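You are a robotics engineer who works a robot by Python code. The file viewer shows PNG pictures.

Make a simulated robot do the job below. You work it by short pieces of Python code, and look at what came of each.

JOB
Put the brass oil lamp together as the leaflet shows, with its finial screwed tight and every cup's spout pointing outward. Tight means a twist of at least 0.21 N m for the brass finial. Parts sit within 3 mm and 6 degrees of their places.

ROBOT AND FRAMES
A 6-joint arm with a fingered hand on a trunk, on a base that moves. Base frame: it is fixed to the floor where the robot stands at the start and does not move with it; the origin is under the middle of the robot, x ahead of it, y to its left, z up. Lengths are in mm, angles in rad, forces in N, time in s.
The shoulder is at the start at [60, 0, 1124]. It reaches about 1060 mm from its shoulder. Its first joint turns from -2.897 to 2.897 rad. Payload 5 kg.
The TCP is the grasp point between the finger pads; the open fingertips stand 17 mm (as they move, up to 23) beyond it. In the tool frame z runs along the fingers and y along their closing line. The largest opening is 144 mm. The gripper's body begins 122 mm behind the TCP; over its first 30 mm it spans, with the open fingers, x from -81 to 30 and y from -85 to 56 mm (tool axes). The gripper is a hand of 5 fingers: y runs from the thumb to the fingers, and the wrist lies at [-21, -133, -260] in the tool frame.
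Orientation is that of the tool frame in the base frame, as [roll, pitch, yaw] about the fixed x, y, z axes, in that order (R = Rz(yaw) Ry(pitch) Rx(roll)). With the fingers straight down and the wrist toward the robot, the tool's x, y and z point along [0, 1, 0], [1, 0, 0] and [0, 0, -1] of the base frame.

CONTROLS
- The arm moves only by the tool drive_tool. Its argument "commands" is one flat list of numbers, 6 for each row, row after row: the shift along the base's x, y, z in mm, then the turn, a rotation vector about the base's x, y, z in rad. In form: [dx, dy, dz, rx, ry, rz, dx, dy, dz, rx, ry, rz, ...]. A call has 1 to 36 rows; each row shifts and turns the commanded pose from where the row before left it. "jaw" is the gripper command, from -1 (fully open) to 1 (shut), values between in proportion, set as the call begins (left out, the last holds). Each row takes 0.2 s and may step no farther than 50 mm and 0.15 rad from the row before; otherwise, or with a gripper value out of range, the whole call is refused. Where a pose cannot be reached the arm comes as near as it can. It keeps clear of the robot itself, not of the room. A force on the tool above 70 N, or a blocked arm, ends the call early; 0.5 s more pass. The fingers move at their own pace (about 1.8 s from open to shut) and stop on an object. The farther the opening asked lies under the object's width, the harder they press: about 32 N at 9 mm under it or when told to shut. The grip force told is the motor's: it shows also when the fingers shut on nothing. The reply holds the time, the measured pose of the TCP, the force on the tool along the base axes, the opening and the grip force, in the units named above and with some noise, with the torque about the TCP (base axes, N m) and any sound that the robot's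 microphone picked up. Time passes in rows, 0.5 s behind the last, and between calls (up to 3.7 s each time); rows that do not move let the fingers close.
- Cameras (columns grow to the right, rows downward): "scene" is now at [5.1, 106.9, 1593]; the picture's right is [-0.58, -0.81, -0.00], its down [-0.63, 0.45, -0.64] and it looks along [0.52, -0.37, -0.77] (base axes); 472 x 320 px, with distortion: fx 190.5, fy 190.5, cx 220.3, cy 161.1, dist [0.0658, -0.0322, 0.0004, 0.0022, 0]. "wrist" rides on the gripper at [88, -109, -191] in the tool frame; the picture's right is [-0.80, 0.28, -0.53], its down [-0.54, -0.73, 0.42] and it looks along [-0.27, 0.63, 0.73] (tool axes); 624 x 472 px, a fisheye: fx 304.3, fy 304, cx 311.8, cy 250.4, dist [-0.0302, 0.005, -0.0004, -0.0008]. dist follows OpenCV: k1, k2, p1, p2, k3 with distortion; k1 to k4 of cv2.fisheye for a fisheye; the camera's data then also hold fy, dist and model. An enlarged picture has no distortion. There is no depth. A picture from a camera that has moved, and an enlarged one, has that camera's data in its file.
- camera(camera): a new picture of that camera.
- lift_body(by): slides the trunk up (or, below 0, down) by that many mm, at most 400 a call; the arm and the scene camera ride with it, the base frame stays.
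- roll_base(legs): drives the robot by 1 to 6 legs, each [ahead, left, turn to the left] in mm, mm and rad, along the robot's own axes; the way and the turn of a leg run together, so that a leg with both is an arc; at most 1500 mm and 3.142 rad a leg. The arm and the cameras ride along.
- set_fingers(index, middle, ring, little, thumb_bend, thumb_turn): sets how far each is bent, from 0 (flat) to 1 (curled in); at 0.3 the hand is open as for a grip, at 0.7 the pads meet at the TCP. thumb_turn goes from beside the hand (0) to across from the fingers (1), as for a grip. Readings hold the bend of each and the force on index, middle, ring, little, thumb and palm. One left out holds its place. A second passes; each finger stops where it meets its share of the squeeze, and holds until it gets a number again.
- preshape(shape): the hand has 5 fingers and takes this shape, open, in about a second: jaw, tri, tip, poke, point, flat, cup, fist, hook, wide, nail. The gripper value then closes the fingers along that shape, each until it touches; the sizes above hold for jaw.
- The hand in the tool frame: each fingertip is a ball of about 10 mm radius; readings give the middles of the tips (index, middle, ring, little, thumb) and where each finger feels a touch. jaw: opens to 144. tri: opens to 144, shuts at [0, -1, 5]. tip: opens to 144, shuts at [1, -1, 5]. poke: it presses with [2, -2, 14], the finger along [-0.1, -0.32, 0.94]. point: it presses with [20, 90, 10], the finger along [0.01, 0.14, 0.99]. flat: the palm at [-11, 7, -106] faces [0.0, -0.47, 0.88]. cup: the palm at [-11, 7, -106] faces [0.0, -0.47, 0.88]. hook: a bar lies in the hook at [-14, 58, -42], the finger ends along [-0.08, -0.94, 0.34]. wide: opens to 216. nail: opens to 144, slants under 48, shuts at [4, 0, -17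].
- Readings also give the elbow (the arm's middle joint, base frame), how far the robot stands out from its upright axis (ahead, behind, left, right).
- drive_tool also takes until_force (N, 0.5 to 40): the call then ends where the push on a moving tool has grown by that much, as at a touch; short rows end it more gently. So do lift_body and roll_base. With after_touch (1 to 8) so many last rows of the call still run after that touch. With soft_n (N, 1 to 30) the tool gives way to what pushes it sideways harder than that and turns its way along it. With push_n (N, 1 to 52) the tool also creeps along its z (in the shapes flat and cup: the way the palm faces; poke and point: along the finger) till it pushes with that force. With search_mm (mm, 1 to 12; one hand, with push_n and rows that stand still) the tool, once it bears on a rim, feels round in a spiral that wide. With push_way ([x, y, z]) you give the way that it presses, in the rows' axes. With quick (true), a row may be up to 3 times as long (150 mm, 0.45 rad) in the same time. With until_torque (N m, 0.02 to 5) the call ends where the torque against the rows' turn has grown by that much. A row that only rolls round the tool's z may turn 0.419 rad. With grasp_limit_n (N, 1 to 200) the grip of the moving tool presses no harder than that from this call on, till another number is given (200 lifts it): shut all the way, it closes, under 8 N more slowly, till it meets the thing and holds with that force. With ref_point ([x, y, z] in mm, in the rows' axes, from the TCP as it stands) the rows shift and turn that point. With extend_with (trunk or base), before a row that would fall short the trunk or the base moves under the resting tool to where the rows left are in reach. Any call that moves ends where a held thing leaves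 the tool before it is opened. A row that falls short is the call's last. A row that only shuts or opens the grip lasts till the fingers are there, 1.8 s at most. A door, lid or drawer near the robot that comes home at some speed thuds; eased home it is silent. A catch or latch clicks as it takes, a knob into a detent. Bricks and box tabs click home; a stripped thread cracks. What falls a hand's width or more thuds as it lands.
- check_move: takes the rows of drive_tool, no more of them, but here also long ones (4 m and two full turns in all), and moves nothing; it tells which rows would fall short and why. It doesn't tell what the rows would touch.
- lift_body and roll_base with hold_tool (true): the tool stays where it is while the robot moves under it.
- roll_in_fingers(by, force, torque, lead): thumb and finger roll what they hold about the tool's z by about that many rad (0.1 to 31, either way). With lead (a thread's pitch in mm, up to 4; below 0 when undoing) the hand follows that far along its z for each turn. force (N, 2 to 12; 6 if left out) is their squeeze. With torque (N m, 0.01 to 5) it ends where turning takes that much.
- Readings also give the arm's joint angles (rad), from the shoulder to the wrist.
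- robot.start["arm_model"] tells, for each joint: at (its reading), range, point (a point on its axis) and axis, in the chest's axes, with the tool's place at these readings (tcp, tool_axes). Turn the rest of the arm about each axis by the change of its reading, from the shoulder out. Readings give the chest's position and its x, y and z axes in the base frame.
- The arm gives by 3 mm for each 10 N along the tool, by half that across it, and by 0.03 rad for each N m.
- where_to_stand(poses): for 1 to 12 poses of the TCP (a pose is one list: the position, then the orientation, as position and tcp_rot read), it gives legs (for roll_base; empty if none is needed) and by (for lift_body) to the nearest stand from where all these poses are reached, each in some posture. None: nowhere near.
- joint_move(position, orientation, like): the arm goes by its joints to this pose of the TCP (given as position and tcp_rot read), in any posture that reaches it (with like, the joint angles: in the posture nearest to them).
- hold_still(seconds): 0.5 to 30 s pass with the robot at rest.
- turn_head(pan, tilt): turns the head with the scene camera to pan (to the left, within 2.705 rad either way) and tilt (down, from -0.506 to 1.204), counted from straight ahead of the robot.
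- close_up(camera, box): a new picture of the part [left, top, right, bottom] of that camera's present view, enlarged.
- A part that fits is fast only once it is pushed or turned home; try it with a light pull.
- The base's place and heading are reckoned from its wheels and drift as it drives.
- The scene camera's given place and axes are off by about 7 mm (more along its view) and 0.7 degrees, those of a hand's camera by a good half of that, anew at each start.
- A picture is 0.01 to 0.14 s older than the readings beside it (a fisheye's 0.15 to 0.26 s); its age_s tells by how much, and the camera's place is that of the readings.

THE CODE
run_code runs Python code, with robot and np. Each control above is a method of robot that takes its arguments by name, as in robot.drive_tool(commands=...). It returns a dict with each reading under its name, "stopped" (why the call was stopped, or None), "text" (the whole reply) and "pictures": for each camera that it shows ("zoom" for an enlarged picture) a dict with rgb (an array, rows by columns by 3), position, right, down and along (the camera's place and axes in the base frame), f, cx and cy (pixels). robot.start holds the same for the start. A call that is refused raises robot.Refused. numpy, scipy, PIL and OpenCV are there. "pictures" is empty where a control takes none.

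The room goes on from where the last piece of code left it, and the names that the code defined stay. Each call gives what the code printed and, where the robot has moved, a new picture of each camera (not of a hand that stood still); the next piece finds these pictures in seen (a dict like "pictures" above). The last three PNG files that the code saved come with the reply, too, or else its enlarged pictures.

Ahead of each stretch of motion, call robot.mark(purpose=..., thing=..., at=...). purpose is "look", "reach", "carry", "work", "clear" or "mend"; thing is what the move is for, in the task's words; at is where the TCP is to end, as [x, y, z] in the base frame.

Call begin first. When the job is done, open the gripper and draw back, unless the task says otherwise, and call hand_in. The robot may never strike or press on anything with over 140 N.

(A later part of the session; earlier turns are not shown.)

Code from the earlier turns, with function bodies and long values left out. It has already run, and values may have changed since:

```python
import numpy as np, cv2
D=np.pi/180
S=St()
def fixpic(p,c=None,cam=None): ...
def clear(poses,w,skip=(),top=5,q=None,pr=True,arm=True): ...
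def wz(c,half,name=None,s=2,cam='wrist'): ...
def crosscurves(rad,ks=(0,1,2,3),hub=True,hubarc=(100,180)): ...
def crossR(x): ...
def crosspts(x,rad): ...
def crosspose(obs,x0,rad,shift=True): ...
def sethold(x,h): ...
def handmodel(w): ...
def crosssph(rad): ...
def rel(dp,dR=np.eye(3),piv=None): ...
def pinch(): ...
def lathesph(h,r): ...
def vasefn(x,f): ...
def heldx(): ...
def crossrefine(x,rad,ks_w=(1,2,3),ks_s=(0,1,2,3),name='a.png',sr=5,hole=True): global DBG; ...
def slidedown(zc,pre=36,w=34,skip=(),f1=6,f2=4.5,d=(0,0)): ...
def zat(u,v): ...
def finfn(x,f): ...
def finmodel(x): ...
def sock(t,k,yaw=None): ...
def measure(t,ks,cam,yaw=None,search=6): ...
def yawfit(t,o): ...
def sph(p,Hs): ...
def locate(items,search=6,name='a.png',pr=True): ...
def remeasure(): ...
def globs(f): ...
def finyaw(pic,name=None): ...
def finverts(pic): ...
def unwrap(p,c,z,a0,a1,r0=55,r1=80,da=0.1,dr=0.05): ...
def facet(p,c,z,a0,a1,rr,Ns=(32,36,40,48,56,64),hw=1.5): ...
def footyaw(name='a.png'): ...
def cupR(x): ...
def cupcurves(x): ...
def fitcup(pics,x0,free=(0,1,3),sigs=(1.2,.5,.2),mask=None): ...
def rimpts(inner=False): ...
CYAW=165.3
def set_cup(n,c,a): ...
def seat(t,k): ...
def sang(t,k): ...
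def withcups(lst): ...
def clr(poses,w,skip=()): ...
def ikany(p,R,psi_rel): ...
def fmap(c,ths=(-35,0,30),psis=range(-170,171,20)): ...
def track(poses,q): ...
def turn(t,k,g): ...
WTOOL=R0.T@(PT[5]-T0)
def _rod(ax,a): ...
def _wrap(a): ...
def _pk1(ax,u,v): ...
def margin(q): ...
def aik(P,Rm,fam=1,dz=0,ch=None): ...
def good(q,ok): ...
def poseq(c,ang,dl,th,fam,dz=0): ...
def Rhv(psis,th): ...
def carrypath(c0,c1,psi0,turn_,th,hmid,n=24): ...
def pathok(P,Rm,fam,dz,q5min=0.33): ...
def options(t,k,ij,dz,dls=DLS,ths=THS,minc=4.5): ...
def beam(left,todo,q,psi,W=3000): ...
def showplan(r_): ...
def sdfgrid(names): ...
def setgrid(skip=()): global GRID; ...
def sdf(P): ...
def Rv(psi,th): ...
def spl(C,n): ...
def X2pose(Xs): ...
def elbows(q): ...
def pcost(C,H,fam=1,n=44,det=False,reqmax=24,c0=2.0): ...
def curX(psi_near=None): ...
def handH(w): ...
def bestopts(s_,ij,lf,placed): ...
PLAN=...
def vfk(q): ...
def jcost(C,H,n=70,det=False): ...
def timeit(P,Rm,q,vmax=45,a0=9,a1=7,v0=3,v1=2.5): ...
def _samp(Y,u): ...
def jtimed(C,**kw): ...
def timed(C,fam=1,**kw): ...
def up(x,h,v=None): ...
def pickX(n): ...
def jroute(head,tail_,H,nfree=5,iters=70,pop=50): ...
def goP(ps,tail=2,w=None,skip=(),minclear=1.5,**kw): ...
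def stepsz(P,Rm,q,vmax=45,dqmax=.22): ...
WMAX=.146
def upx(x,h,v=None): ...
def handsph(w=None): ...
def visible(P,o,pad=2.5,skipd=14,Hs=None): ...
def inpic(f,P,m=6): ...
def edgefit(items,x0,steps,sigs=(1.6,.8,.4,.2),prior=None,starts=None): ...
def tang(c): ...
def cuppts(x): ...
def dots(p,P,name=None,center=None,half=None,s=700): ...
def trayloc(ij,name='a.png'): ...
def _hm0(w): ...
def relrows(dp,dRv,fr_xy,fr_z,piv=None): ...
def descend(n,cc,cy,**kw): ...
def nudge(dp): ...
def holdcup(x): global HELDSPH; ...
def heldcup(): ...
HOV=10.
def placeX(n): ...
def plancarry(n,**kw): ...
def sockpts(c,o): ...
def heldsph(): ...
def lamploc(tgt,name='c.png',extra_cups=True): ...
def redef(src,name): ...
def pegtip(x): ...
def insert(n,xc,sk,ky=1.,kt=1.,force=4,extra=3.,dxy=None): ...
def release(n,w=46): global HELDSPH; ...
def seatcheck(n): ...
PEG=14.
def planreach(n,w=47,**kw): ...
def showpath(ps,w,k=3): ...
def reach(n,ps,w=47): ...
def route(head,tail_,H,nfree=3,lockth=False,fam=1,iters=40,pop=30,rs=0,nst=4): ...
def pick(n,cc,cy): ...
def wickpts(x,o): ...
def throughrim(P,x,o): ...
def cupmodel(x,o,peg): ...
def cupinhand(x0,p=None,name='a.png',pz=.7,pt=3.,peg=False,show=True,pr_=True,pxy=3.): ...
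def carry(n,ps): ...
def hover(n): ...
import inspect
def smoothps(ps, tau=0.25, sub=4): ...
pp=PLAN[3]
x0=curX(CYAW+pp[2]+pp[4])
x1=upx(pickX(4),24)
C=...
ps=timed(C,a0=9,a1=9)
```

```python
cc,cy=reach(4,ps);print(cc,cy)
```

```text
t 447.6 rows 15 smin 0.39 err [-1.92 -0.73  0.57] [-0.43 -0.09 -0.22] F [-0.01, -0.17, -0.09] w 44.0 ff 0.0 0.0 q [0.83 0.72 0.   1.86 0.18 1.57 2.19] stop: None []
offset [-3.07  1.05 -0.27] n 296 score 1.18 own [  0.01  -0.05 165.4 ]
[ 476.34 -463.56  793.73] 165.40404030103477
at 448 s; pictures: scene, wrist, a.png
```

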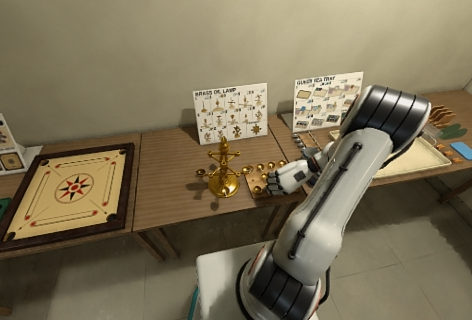

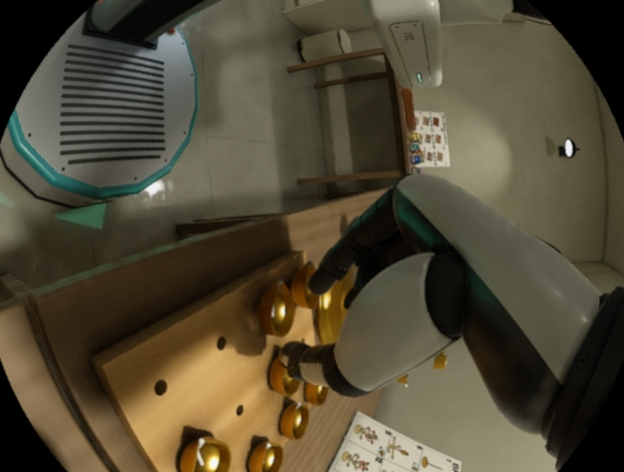

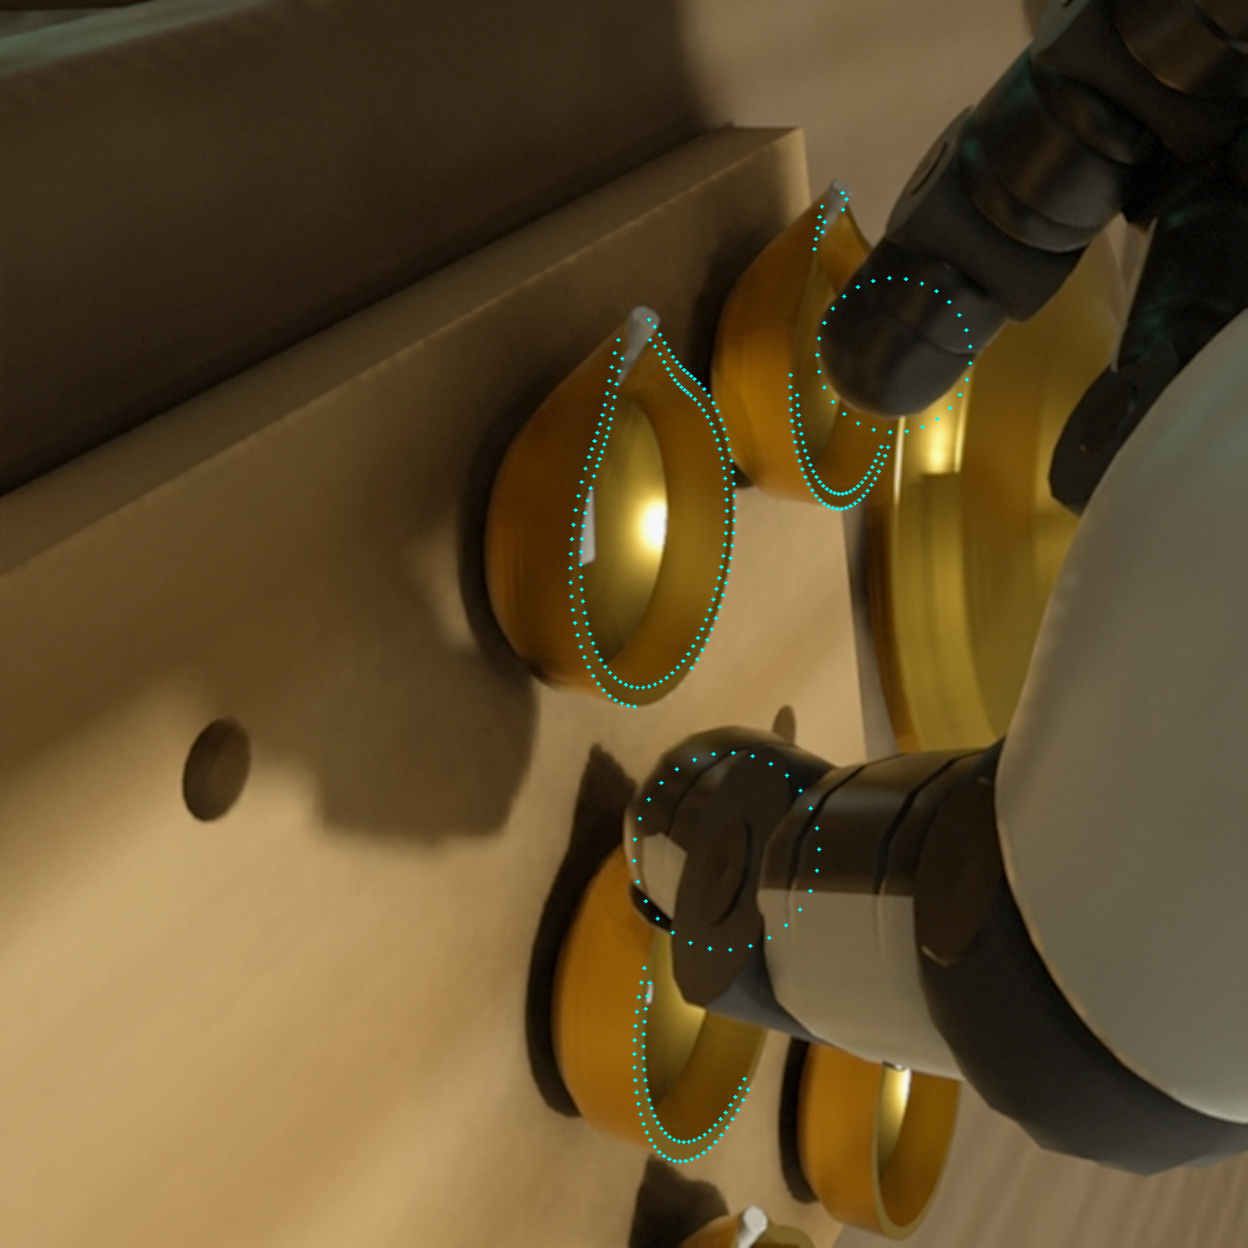

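```python
xc=pick(4,cc,cy)
C,ps=plancarry(4,nfree=4); showpath(ps,38,1);print('lag',clear(smoothps(ps)[3:],38,pr=False,skip=('tray',))[:4])
```

```text
dp [ -1.15   1.78 -24.83] dR [0.43 0.09 0.33]
t 449.4 rows 8 smin 0.39 err [-1.51  0.07 -0.45] [ 0.21 -0.22 -0.09] F [0.15, -0.57, 0.07] w 44.0 ff 0.1 0.1 q [0.83 0.78 0.   1.84 0.19 1.54 2.17] stop: None []
offset [-2.8   0.63 -0.23] n 229 score 1.13 own [ -0.    -0.05 164.68]
left over [ 0.24 -1.14  1.02] [0.1, 0.0, 0.0, 0.0, 0.1, 0.0]
{'position': [473.6, -464.3, 794.1], 'tcp_rot': [3.126, 0.669, -2.816], 'wrist_force': [-0.6, -0.2, -0.9], 'ft_torque': [-0.01, 0.01, 0.02], 'width': 34.0, 'grip_force': 8.4, 'stopped': None}
  tips [-0.4, 26.4, 5.6] [0.3, -29.3, 3.4] ff [8.4, 0.1, 0.1, 0.0, 8.3, 0.0]
[[-0.2, 19.5, 6.1], None, None, None, [0.2, -21.3, 3.7]] [0.05, -0.12, 0.08]
offset [-2.22  1.1  -0.79] n 216 score 1.06 own [ -0.84   1.36 165.28]
cup [ 477.16 -461.67  792.91  165.06    0.39    0.17] score 1.21 n 133
in hand [-2.19  1.62  3.22] cup-pinch [0.73 1.18 0.2 ]
[np.float64(47.7), np.float64(47.9), np.float64(48.3), np.float64(48.3)] 46.5 {'L': np.float64(11.7), 'pen': np.float64(36.38), 'viol': 10.4, 'dmid': 29.1, 'marg': 0.53, 'q5': (1.54, 2.06), 'q3': (np.float64(1.82), np.float64(2.04)), 'zmax': 978}
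17
clear [(7.0, 's_S', 'ttip', 12), (9.9, 's_M', 'held', 13), (27.3, 'cup00', 'itip', 0), (29.2, 'cup11', 'held', 0)]
[ 477. -463.  790.] 109 (-9.6, 'tray', 'held', 0)
[ 477. -463.  796.] 109 (-9.5, 'tray', 'held', 0)
[ 477. -463.  808.] 109 (3.0, 'tray', 'held', 0)
[ 476. -462.  827.] 110 (21.9, 'tray', 'held', 0)
[ 469. -456.  840.] 111 (34.2, 'tray', 'held', 0)
[ 454. -441.  851.] 114 (41.2, 'cup00', 'held', 0)
[ 433. -428.  858.] 116 (50.5, 'cup00', 'held', 0)
[ 423. -419.  865.] 117 (58.5, 'cup00', 'held', 0)
[ 424. -405.  879.] 120 (65.4, 'cup00', 'held', 0)
[ 438. -388.  898.] 124 (77.3, 'cup00', 'held', 0)
[ 460. -368.  922.] 130 (60.0, 's_M', 'held', 0)
[ 482. -351.  943.] 134 (33.3, 's_M', 'held', 0)
[ 500. -336.  960.] 138 (23.6, 's_M', 'held', 0)
[ 516. -325.  972.] 141 (15.1, 's_M', 'held', 0)
[ 527. -316.  978.] 144 (13.1, 's_S', 'ttip', 0)
[ 532. -312.  976.] 145 (7.0, 's_S', 'ttip', 0)
[ 533. -312.  970.] 145 (7.7, 's_S', 'ttip', 0)
lag [(8.2, 's_S', 'ttip', 15), (10.1, 's_M', 'held', 15), (25.4, 'cup00', 'itip', 0), (29.3, 'cup11', 'ttip', 0)]
at 451 s; pictures: scene, wrist, a.png
```

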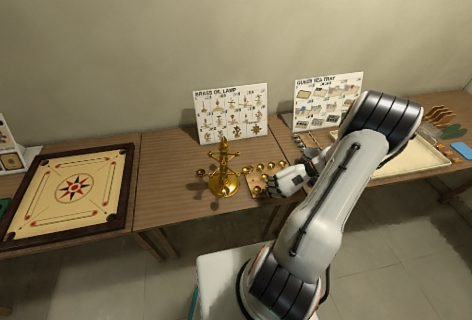

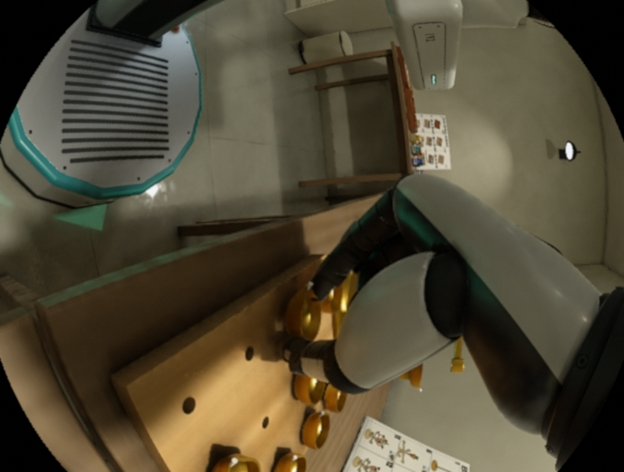

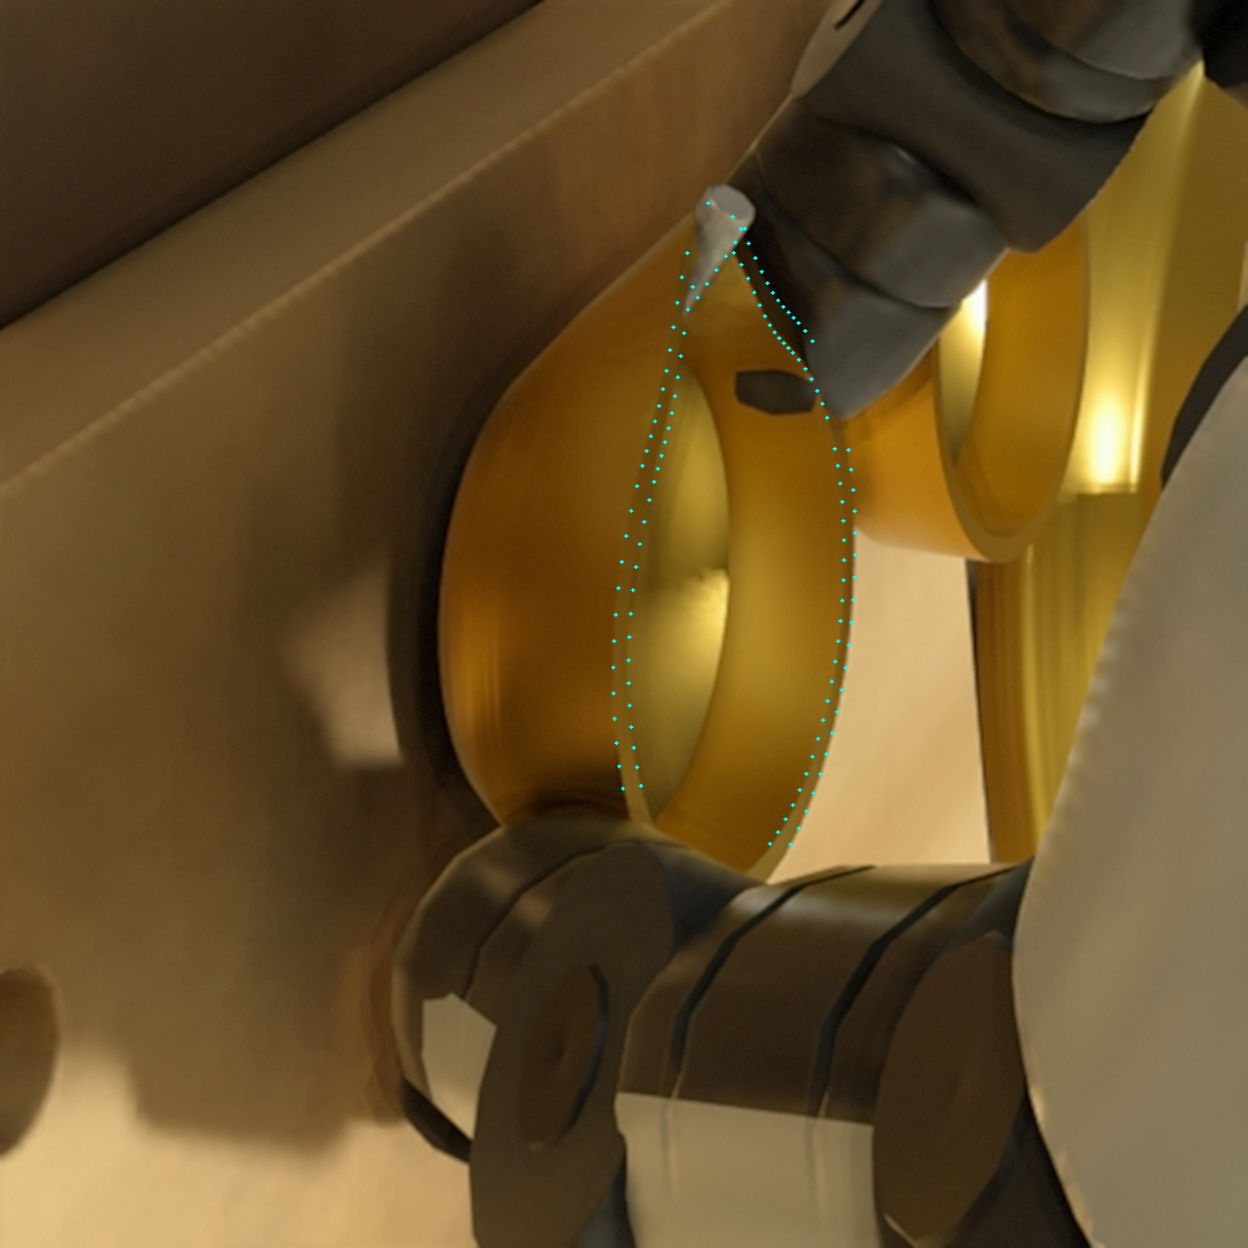

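```python
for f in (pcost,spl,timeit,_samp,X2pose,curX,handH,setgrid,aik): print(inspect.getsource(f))
print(HOV,WMAX)
```

```text
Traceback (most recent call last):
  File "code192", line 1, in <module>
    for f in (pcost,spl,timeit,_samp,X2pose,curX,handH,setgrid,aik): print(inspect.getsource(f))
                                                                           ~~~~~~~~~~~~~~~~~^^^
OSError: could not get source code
at 451 s; pictures: none, as the robot has not moved
```

```python
def pcost(C,H,fam=1,n=44,det=False,reqmax=24,c0=2.0):
    Xf=spl(C,160);s=np.r_[0,np.cumsum(np.hypot(np.linalg.norm(np.diff(Xf[:,:3],axis=0),axis=1),np.linalg.norm(np.diff(Xf[:,3:],axis=0),axis=1)*2.5))]
    u=np.linspace(0,1,n);u=.5*u+.5*(1-np.cos(np.pi*u))/2
    Xs=np.stack([np.interp(u*s[-1],s,Xf[:,a]) for a in range(5)],1);wt=np.gradient(u*s[-1])
    P,Rm=X2pose(Xs);q,ok=aik(P,Rm,fam)
    W_=np.einsum('nij,mj->nmi',Rm,H[:,:3])+P[:,None];d=(sdf(W_)-H[:,3]).min(1)
    d0=np.linalg.norm(Xs[:,:3]-Xs[0,:3],axis=1);d1=np.linalg.norm(Xs[:,:3]-Xs[-1,:3],axis=1)
    req=np.minimum.reduce([min(d[0],8)+.33*np.maximum(d0-6,0),min(d[-1],10)+.3*np.maximum(d1-10,0),np.full(n,reqmax*1.)]);v=np.maximum(req-d,0)
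    wc=P+Rm@WTOOL;el=elbows(q);f=np.linspace(0,1,6)[:,None,None];A_=el[None]*f+wc[None]*(1-f);da=(sdf(A_)-62).min(0);va=np.maximum(np.minimum(40,max(min(da[0],da[-1]),15))-da,0)
    dq=np.abs(np.diff(q,axis=0)).max(1);w_=np.linalg.norm(np.diff(Rm,axis=0),axis=(1,2))/np.sqrt(2);dp=np.linalg.norm(np.diff(P,axis=0),axis=1)
    L_=np.maximum.reduce([dp/45,w_/.146,dq/.22]).sum()*.6+dp.sum()/45*.7+w_.sum()/.146*.3
    tg=np.diff(Xs*[1,1,1,2.5,2.5],axis=0);tg/=np.linalg.norm(tg,axis=1)[:,None]+1e-9;an=np.linalg.norm(np.diff(tg,axis=0),axis=1);sm=(an**2/np.maximum(wt[1:-1],1)).sum()*6+an.sum()*.3
    mg=margin(q);m0=min(.16,mg[0],mg[-1]);q5=np.abs(q[:,5])
    pen=((v**2+va**2*.3)*wt).sum()/60+2000*(np.maximum(m0-mg,0)**2).sum()+150*(np.maximum(.55-q5,0)**2).sum()+300*(np.maximum(q5-max(2.55,q5[0],q5[-1]),0)**2).sum()+200*(~ok).sum()+100*np.maximum(dq-.8,0).sum()
    if det: return dict(L=round(float(L_),1),pen=round(float(pen),1),sm=round(float(sm),1),viol=round(float(v.max()),1),marg=round(float(mg.min()),2),q5=(round(float(q5.min()),2),round(float(q5.max()),2)),zmax=round(float(Xs[:,2].max())),arm=round(float(da.min())))
    return L_+pen+sm
import time;t0=time.time()
C,ps=plancarry(4,nfree=3); showpath(ps,38,1);print('lag',clear(smoothps(ps)[3:],38,pr=False,skip=('tray',))[:4],time.time()-t0)
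```

```text
[np.float64(11.6), np.float64(11.7), np.float64(11.8), np.float64(11.8)] 11.5 {'L': 9.5, 'pen': 0.2, 'sm': 1.9, 'viol': 1.1, 'marg': 0.68, 'q5': (1.54, 2.07), 'zmax': 985, 'arm': 23}
13
clear [(6.7, 's_S', 'ttip', 8), (9.9, 's_M', 'held', 9), (30.0, 'cup00', 'itip', 0), (30.2, 'cup11', 'ttip', 0)]
[ 477. -463.  790.] 109 (-9.6, 'tray', 'held', 0)
[ 477. -463.  796.] 109 (-9.0, 'tray', 'held', 0)
[ 478. -462.  810.] 109 (4.9, 'tray', 'held', 0)
[ 479. -458.  832.] 110 (26.3, 'tray', 'held', 0)
[ 483. -445.  858.] 114 (39.5, 'cup00', 'held', 0)
[ 488. -425.  890.] 119 (49.1, 'p_L3', 'held', 0)
[ 495. -400.  926.] 125 (53.6, 'p_L3', 'ttip', 0)
[ 501. -377.  956.] 130 (45.4, 's_M', 'held', 0)
[ 511. -353.  975.] 136 (35.9, 's_M', 'held', 0)
[ 522. -332.  983.] 141 (22.5, 's_S', 'ttip', 0)
[ 530. -317.  984.] 144 (9.6, 's_S', 'ttip', 0)
[ 533. -312.  976.] 145 (6.7, 's_S', 'ttip', 0)
[ 533. -312.  970.] 145 (7.7, 's_S', 'ttip', 0)
lag [(8.0, 's_S', 'ttip', 11), (10.3, 's_M', 'held', 11), (27.8, 'cup00', 'held', 0), (29.8, 'cup11', 'ttip', 0)] 15.37870192527771
at 451 s; pictures: none, as the robot has not moved
```

```python
xc,sk=carry(4,ps)
```

```text
t 454.3 rows 15 smin 0.37 err [-0.42 -0.54 -0.83] [-0.02 -0.25  0.02] F [0.27, 0.22, -0.81] w 34.0 ff 8.2 8.2 q [ 0.41  0.45  0.    1.82 -0.2   2.04  2.02] stop: None []
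lamp offset [-3.39 -1.12 -0.35] M0(-0.4,-0.0|1.42) M2(0.2,0.4|1.23) M3(0.1,-0.1|1.31) S0(-0.7,-0.4|1.51)
cup [ 532.36 -311.38  972.3  -158.87    0.26   -0.17] score 1.33 n 159
moved in hand [ 0.14 -0.04 -0.07  0.31  0.23 -0.37] socket - peg [-2.9  -2.28 -9.95]
at 454 s; pictures: scene, wrist, c.png, a.png
```

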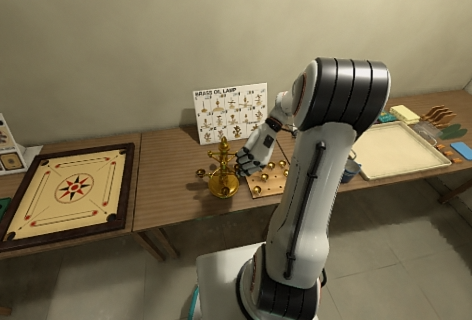

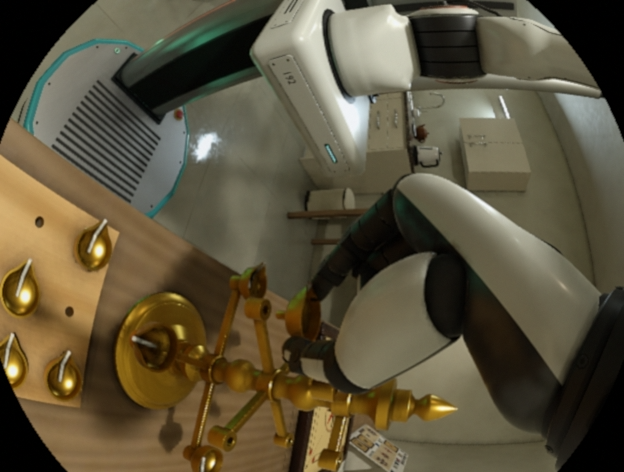

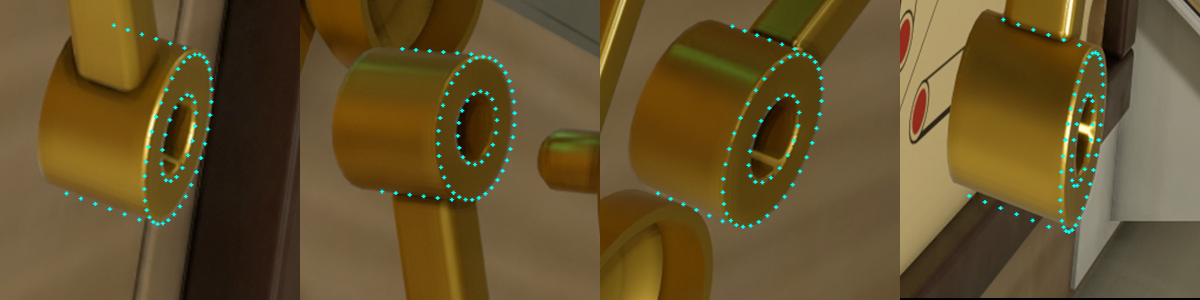

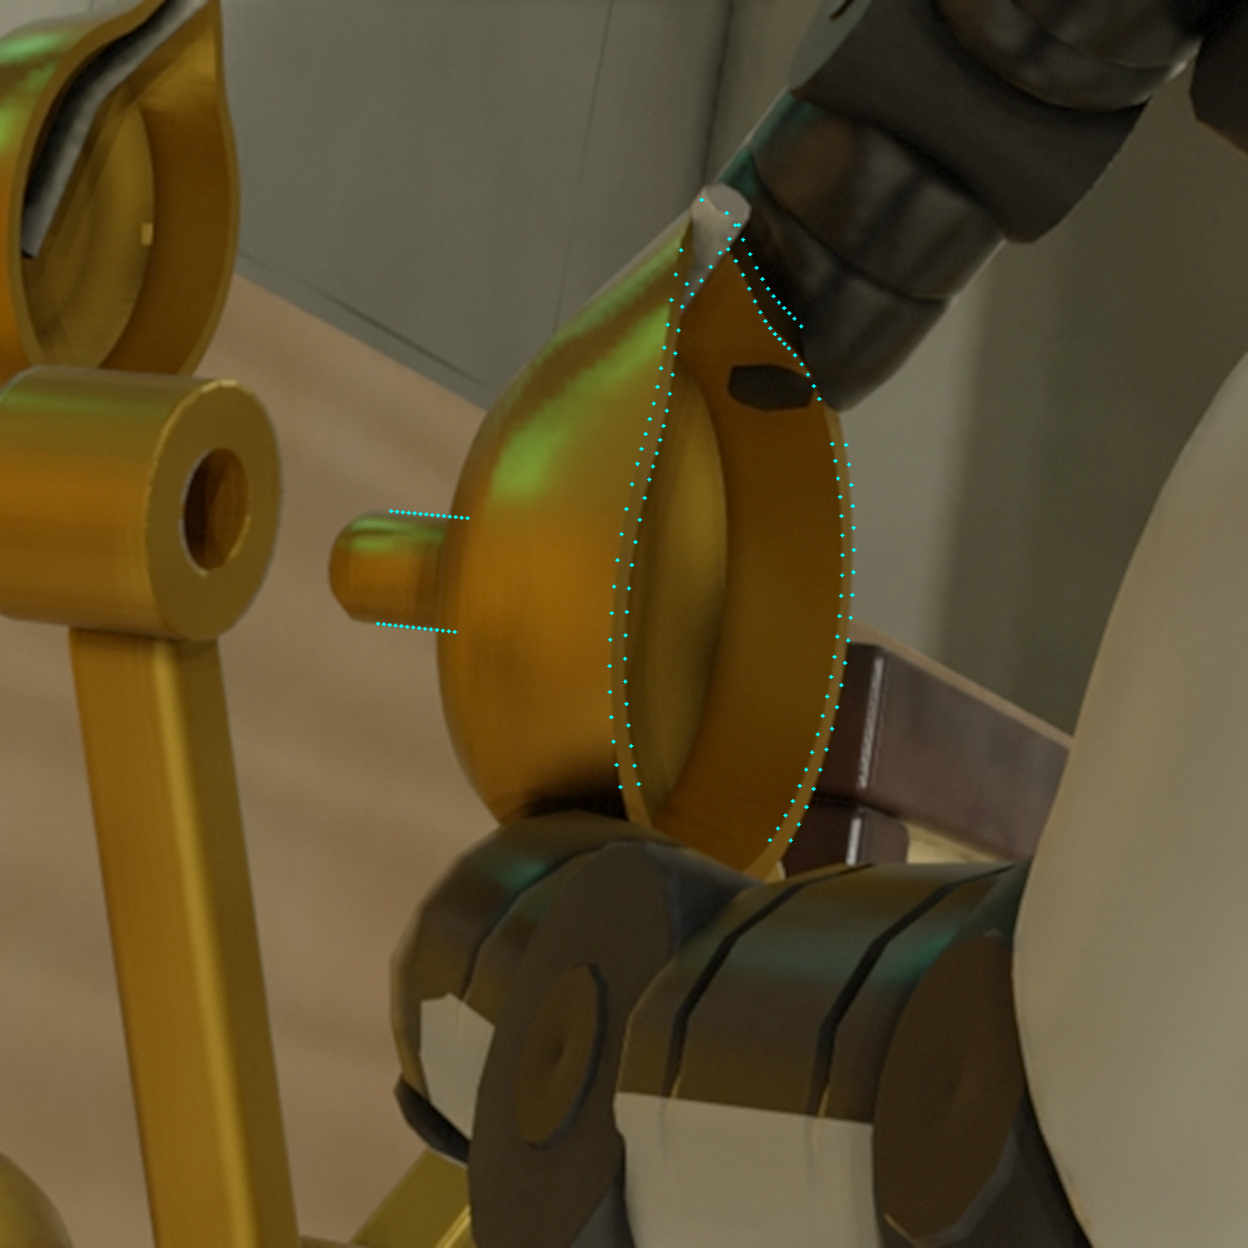

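```python
def ins(n,xc,sk,**kw):
    (t,k)=PLAN[n][0];holdcup(xc);r=insert(n,xc,sk,**{**dict(ky=.8,kt=.6,extra=2.5),**kw})
    x=cupinhand(heldcup(),pz=1.5,pt=1.5);print('off seat',x[:3]-(sk-sock(t,k))-seat(t,k),'yaw err %.1f'%((x[3]-sang(t,k)+180)%360-180));return r
r=ins(4,xc,sk)
```

```text
dp [-2.9  -2.28 -9.95] dR [-0.16  0.1   0.01]
t 456.3 rows 11 smin 0.37 err [ 0.07 -0.53 15.28] [-0.17  0.16 -0.09] F [1.0, -0.3, -0.1] w 34.0 ff 6.6 6.6 q [ 0.42  0.47  0.    1.83 -0.19  2.    2.03] stop: stopped in row 7: the force on the tool changed by as much as was asked; the commanded pose now lies on the row's line, as far along as the tool got []
tip went [ -2.77  -2.38 -10.42] to seat -23.948712426216503 F [1.0, -0.3, -0.1] [-0.01, -0.03, 0.03]
cup [ 529.12 -307.37  961.62 -163.03   -2.3    -1.12] score 1.33 n 131
off seat [-0.42  6.14 13.27] yaw err -4.2
at 456 s; pictures: scene, wrist, a.png
```

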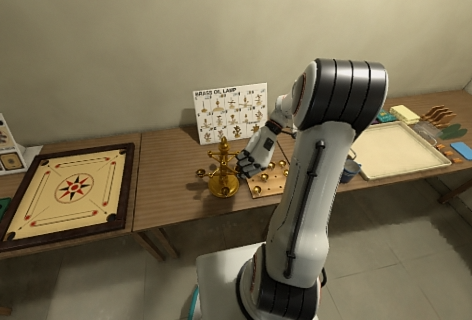

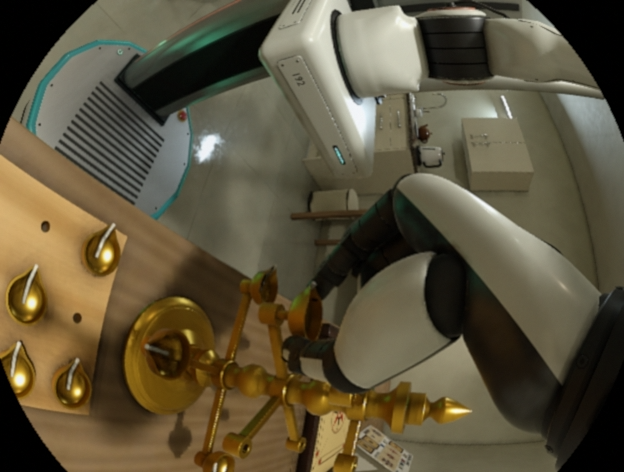

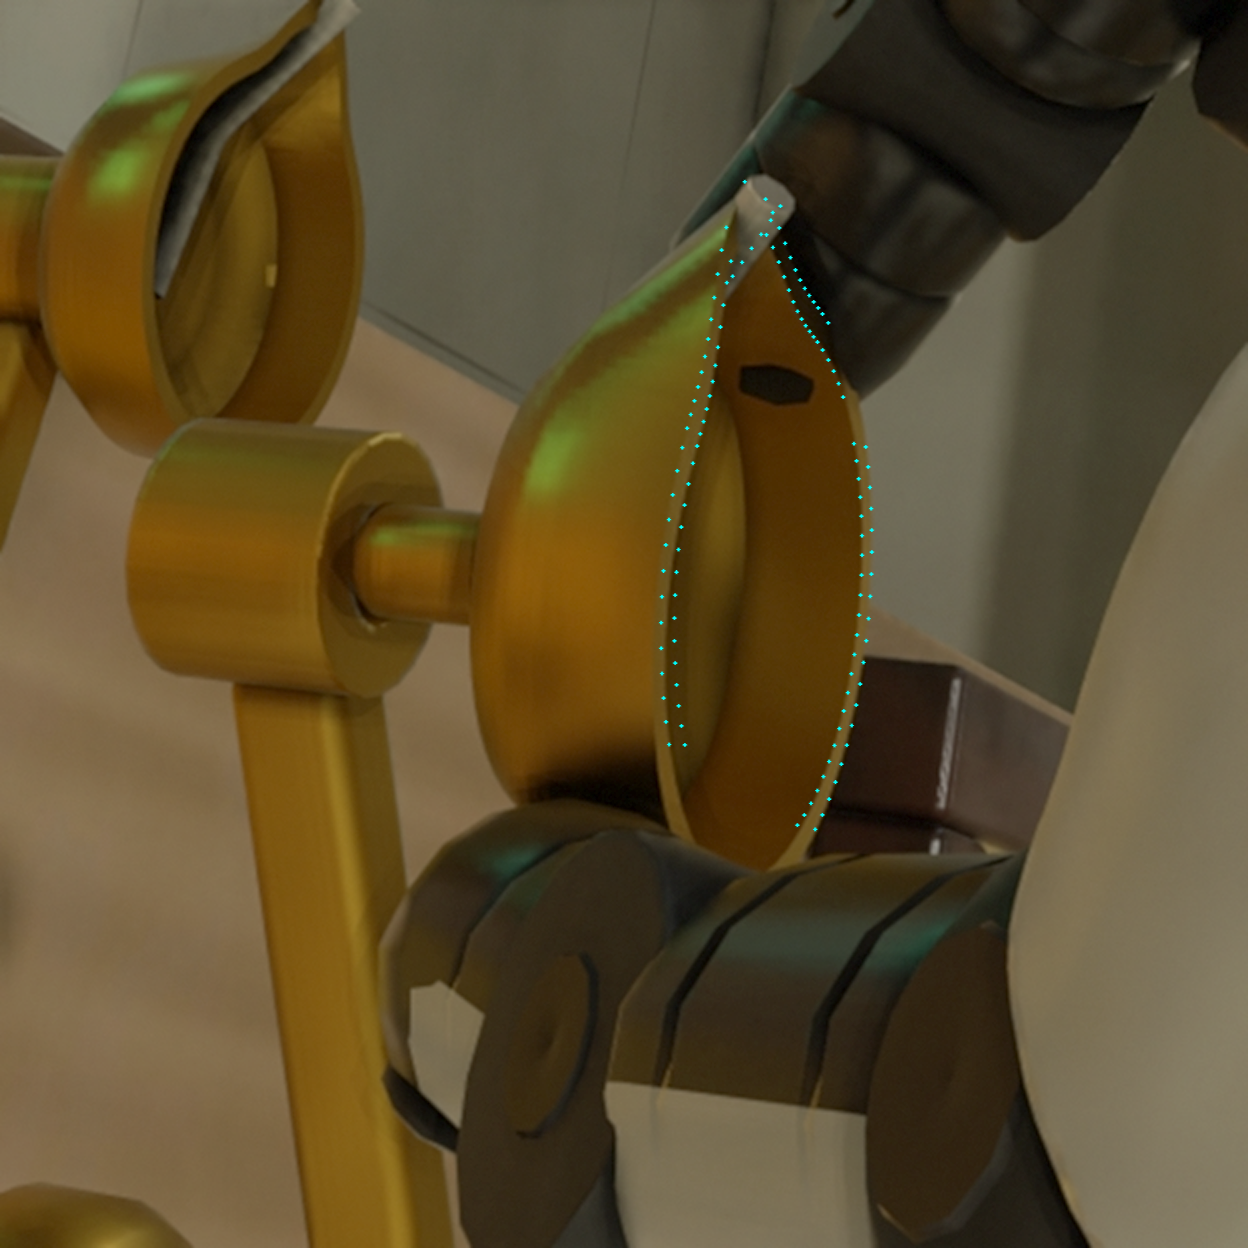

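```python
p=wz(sk+[0,0,6],18,'b.png');f=fixpic(p);print(f['position'],(sk-f['position'])/np.linalg.norm(sk-f['position']))
p2=wz(sk+[0,0,10],50,'d.png',cam='scene');print(fixpic(p2)['position'])
e,own=lamploc(('M',2));print(S.last['touch'] if 'touch' in S.last else None,S.last['finger forces'])
```

```text
[ 507.42 -533.64 1058.09] [ 0.09  0.86 -0.5 ]
[ 141.05  -43.49 1589.55]
lamp offset [-2.91 -0.21  1.36] M0(-0.1,-0.0|1.63) M2(0.0,0.0|1.27) M3(0.1,0.0|1.30)
[[0.6, 19.2, 4.3], None, None, None, [0.4, -21.6, 3.8]] [6.6, 0.0, 0.1, 0.0, 6.6, 0.0]
at 456 s; pictures: b.png, d.png, c.png
```

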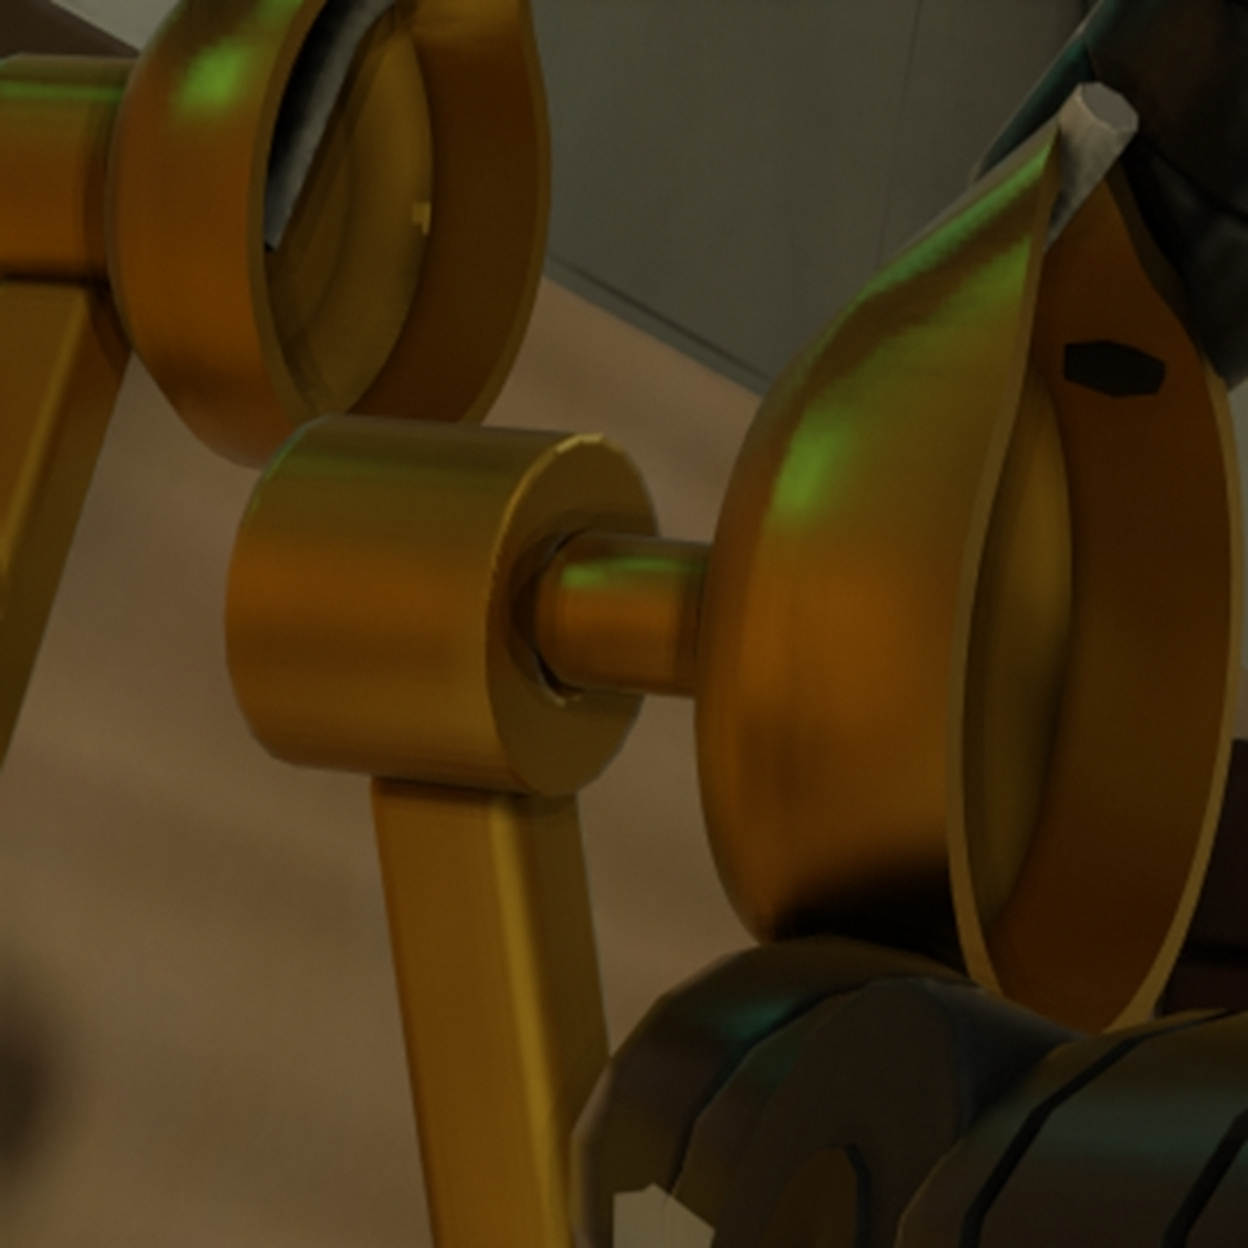

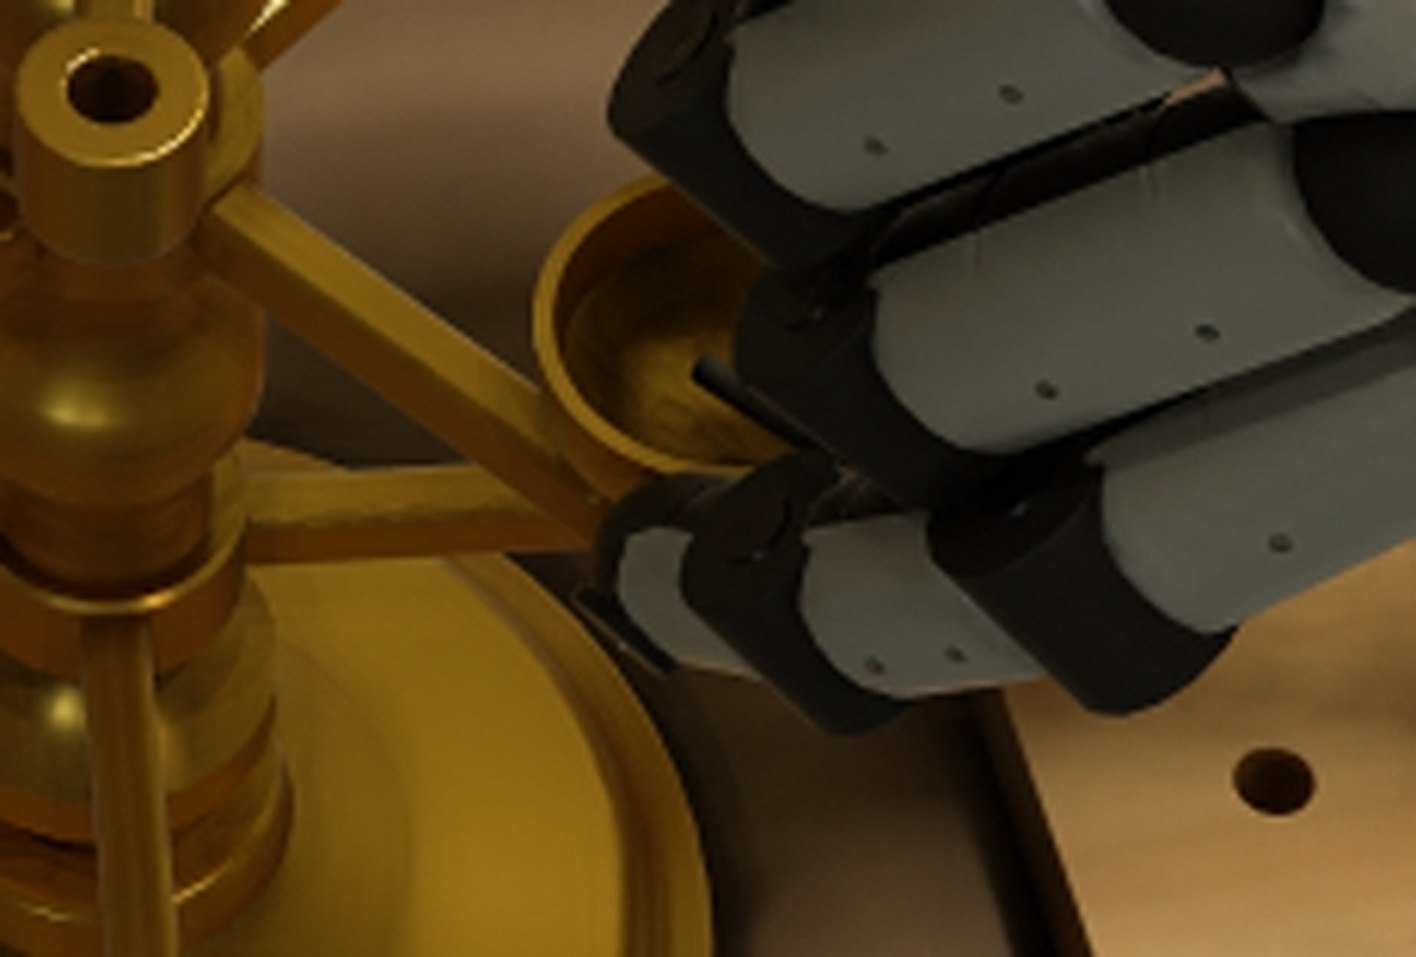

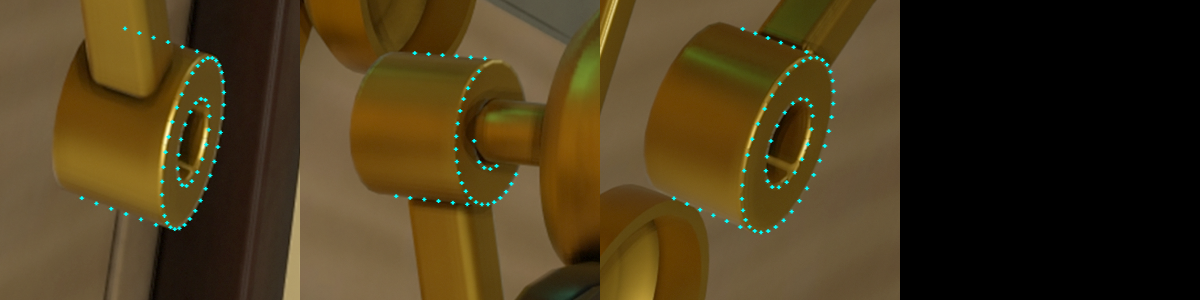

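```python
x0=heldcup();print(x0,pinch())
p=wz(x0[:3]-[0,0,8],42)
res=[]
for dz,tx,ty,dy in [(2,-3.5,0,0),(2,-3.5,-1.5,1),(1.5,-3,-3,2),(2.5,-5,-1,1),(1,-4,-2,3),(2,-2,-2,0)]:
    x=cupinhand(x0+[0,dy,dz,0,tx,ty],p=p,peg=True,pz=1.5,pt=3,pxy=2,show=False);res.append(x);print('   tip',pegtip(x),'tip - socket',pegtip(x)-sock('M',2)-e)
x=cupinhand(np.median(res,0),p=p,peg=True,pz=1.5,pt=3,pxy=2,show=True);print(pegtip(x)-sock('M',2)-e)
```

```text
[ 529.81 -313.57  961.88 -158.95   -0.07    0.24] [ 529.75 -314.94  958.96]
cup [ 529.68 -312.92  963.78 -160.6    -2.04    0.85] score 1.45 n 160
   tip [ 529.21 -314.04  932.3 ] tip - socket [-0.6  -1.64 -0.56]
cup [ 529.56 -314.76  964.57 -160.39   -2.27    0.86] score 1.46 n 158
   tip [ 529.09 -316.01  933.1 ] tip - socket [-0.73 -3.62  0.24]
cup [ 529.76 -312.12  963.43 -161.09   -1.94    0.83] score 1.45 n 158
   tip [ 529.31 -313.19  931.95] tip - socket [-0.51 -0.8  -0.9 ]
cup [ 529.62 -312.74  964.16 -158.34   -3.72    0.62] score 1.35 n 160
   tip [ 529.27 -314.79  932.73] tip - socket [-0.54 -2.39 -0.13]
cup [ 529.9  -310.56  962.76 -161.85   -1.72    0.7 ] score 1.44 n 155
   tip [ 529.51 -311.51  931.28] tip - socket [-0.31  0.89 -1.58]
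cup [ 529.69 -312.94  963.79 -160.59   -2.05    0.88] score 1.45 n 161
   tip [ 529.21 -314.06  932.31] tip - socket [-0.61 -1.67 -0.54]
cup [ 529.71 -312.83  963.74 -160.68   -2.02    0.88] score 1.46 n 161
[-0.6  -1.54 -0.59]
at 456 s; pictures: a.png
```

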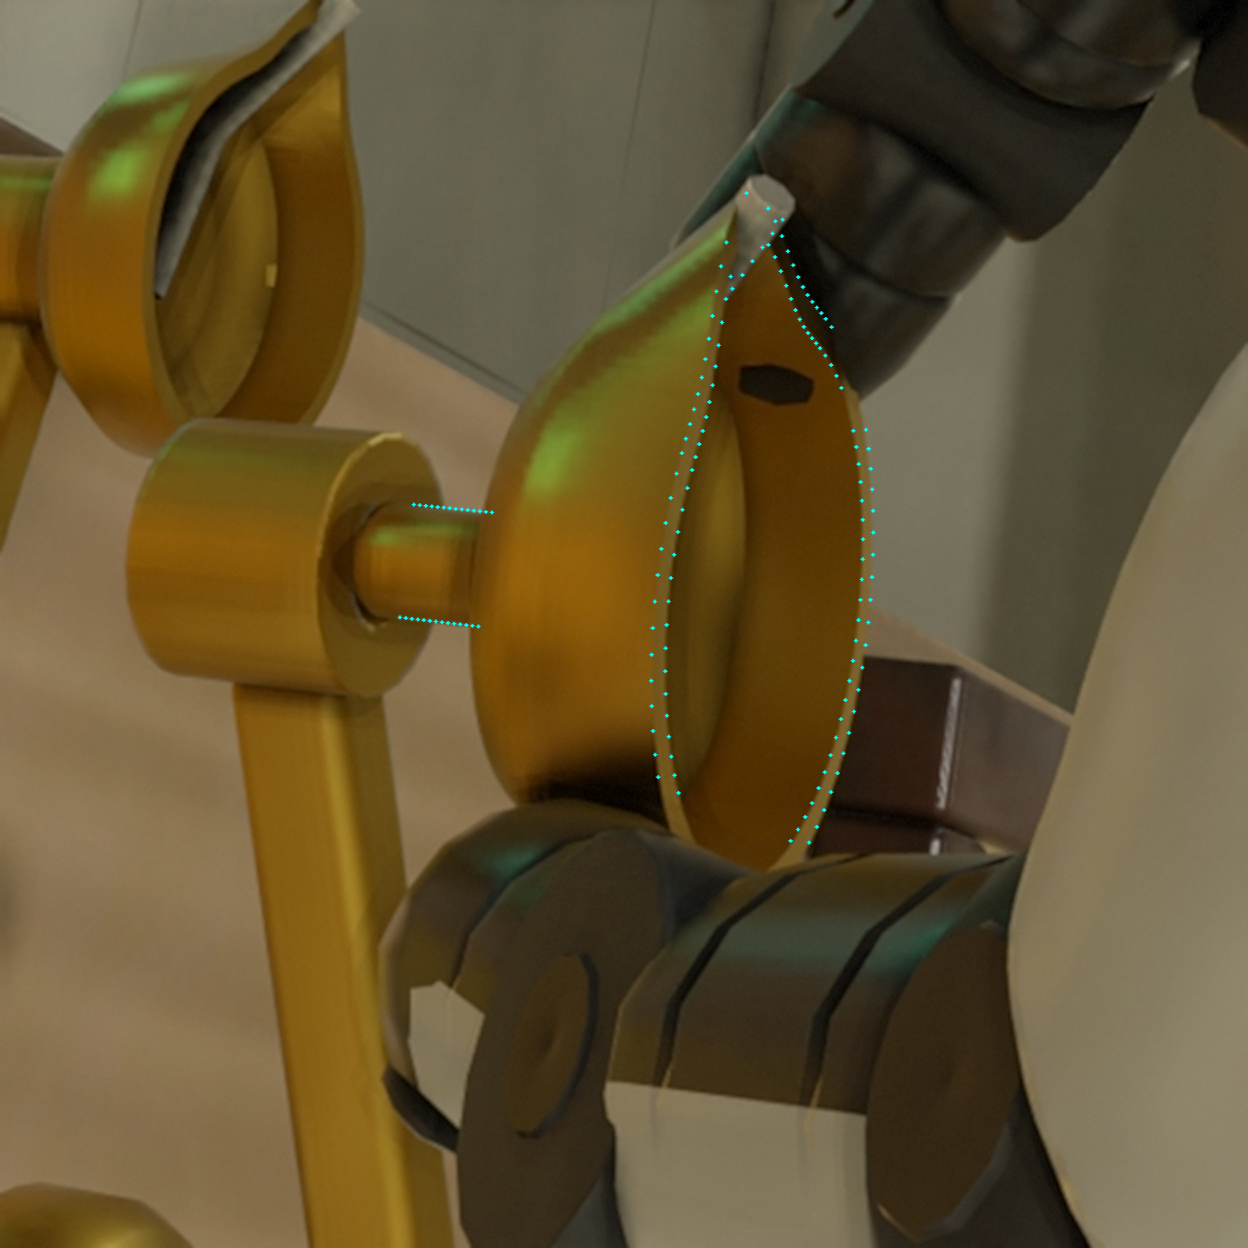

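```python
xc=np.array([529.6,-313.9,964.25,-160.5,-2.15,.87]);holdcup(xc);tip=pegtip(xc);piv=S.R.T@(tip-S.p);c0=S.p+S.R@piv
robot.mark(purpose='mend',thing='cup for the middle tier',at=list(S.p+[.6,2.7,-15]))
dp=np.array([.6,2.7,-(PEG+2.0)]);dRv=np.array([2.0,-.7,1.3])*D
zs=np.r_[-.9,-.6,np.linspace(1.4,PEG+2,8)];fx=np.r_[.7,np.ones(9)]
r=goP(relrows(dp,dRv,fx,zs/(PEG+2),piv),tail=0,until_force=3.5)
print('tip went',S.p+S.R@piv-c0,r['wrist_force'])
x=cupinhand(heldcup(),pz=1.5,pt=1.5,pxy=1.5);e,_=lamploc(None);print('off seat',x[:3]-e-seat('M',2),'yaw err %.1f'%((x[3]-sang('M',2)+180)%360-180))
```

```text
t 458.7 rows 10 smin 0.37 err [-0.34 -0.94  1.32] [ 0.03 -0.16 -0.13] F [0.1, 0.8, 0.9] w 33.8 ff 7.0 7.0 q [ 0.42  0.51  0.    1.82 -0.18  2.    1.98] stop: None []
tip went [  0.35   1.78 -14.68] [0.1, 0.8, 0.9]
cup [ 529.38 -313.18  949.68 -159.27    0.25   -0.41] score 1.45 n 135
lamp offset [-3.94 -1.66  1.15] M0(-0.1,-0.0|1.54) M3(0.5,0.0|1.27)
off seat [ 0.61  0.66 -0.46] yaw err -0.4
at 459 s; pictures: scene, wrist, a.png, c.png
```

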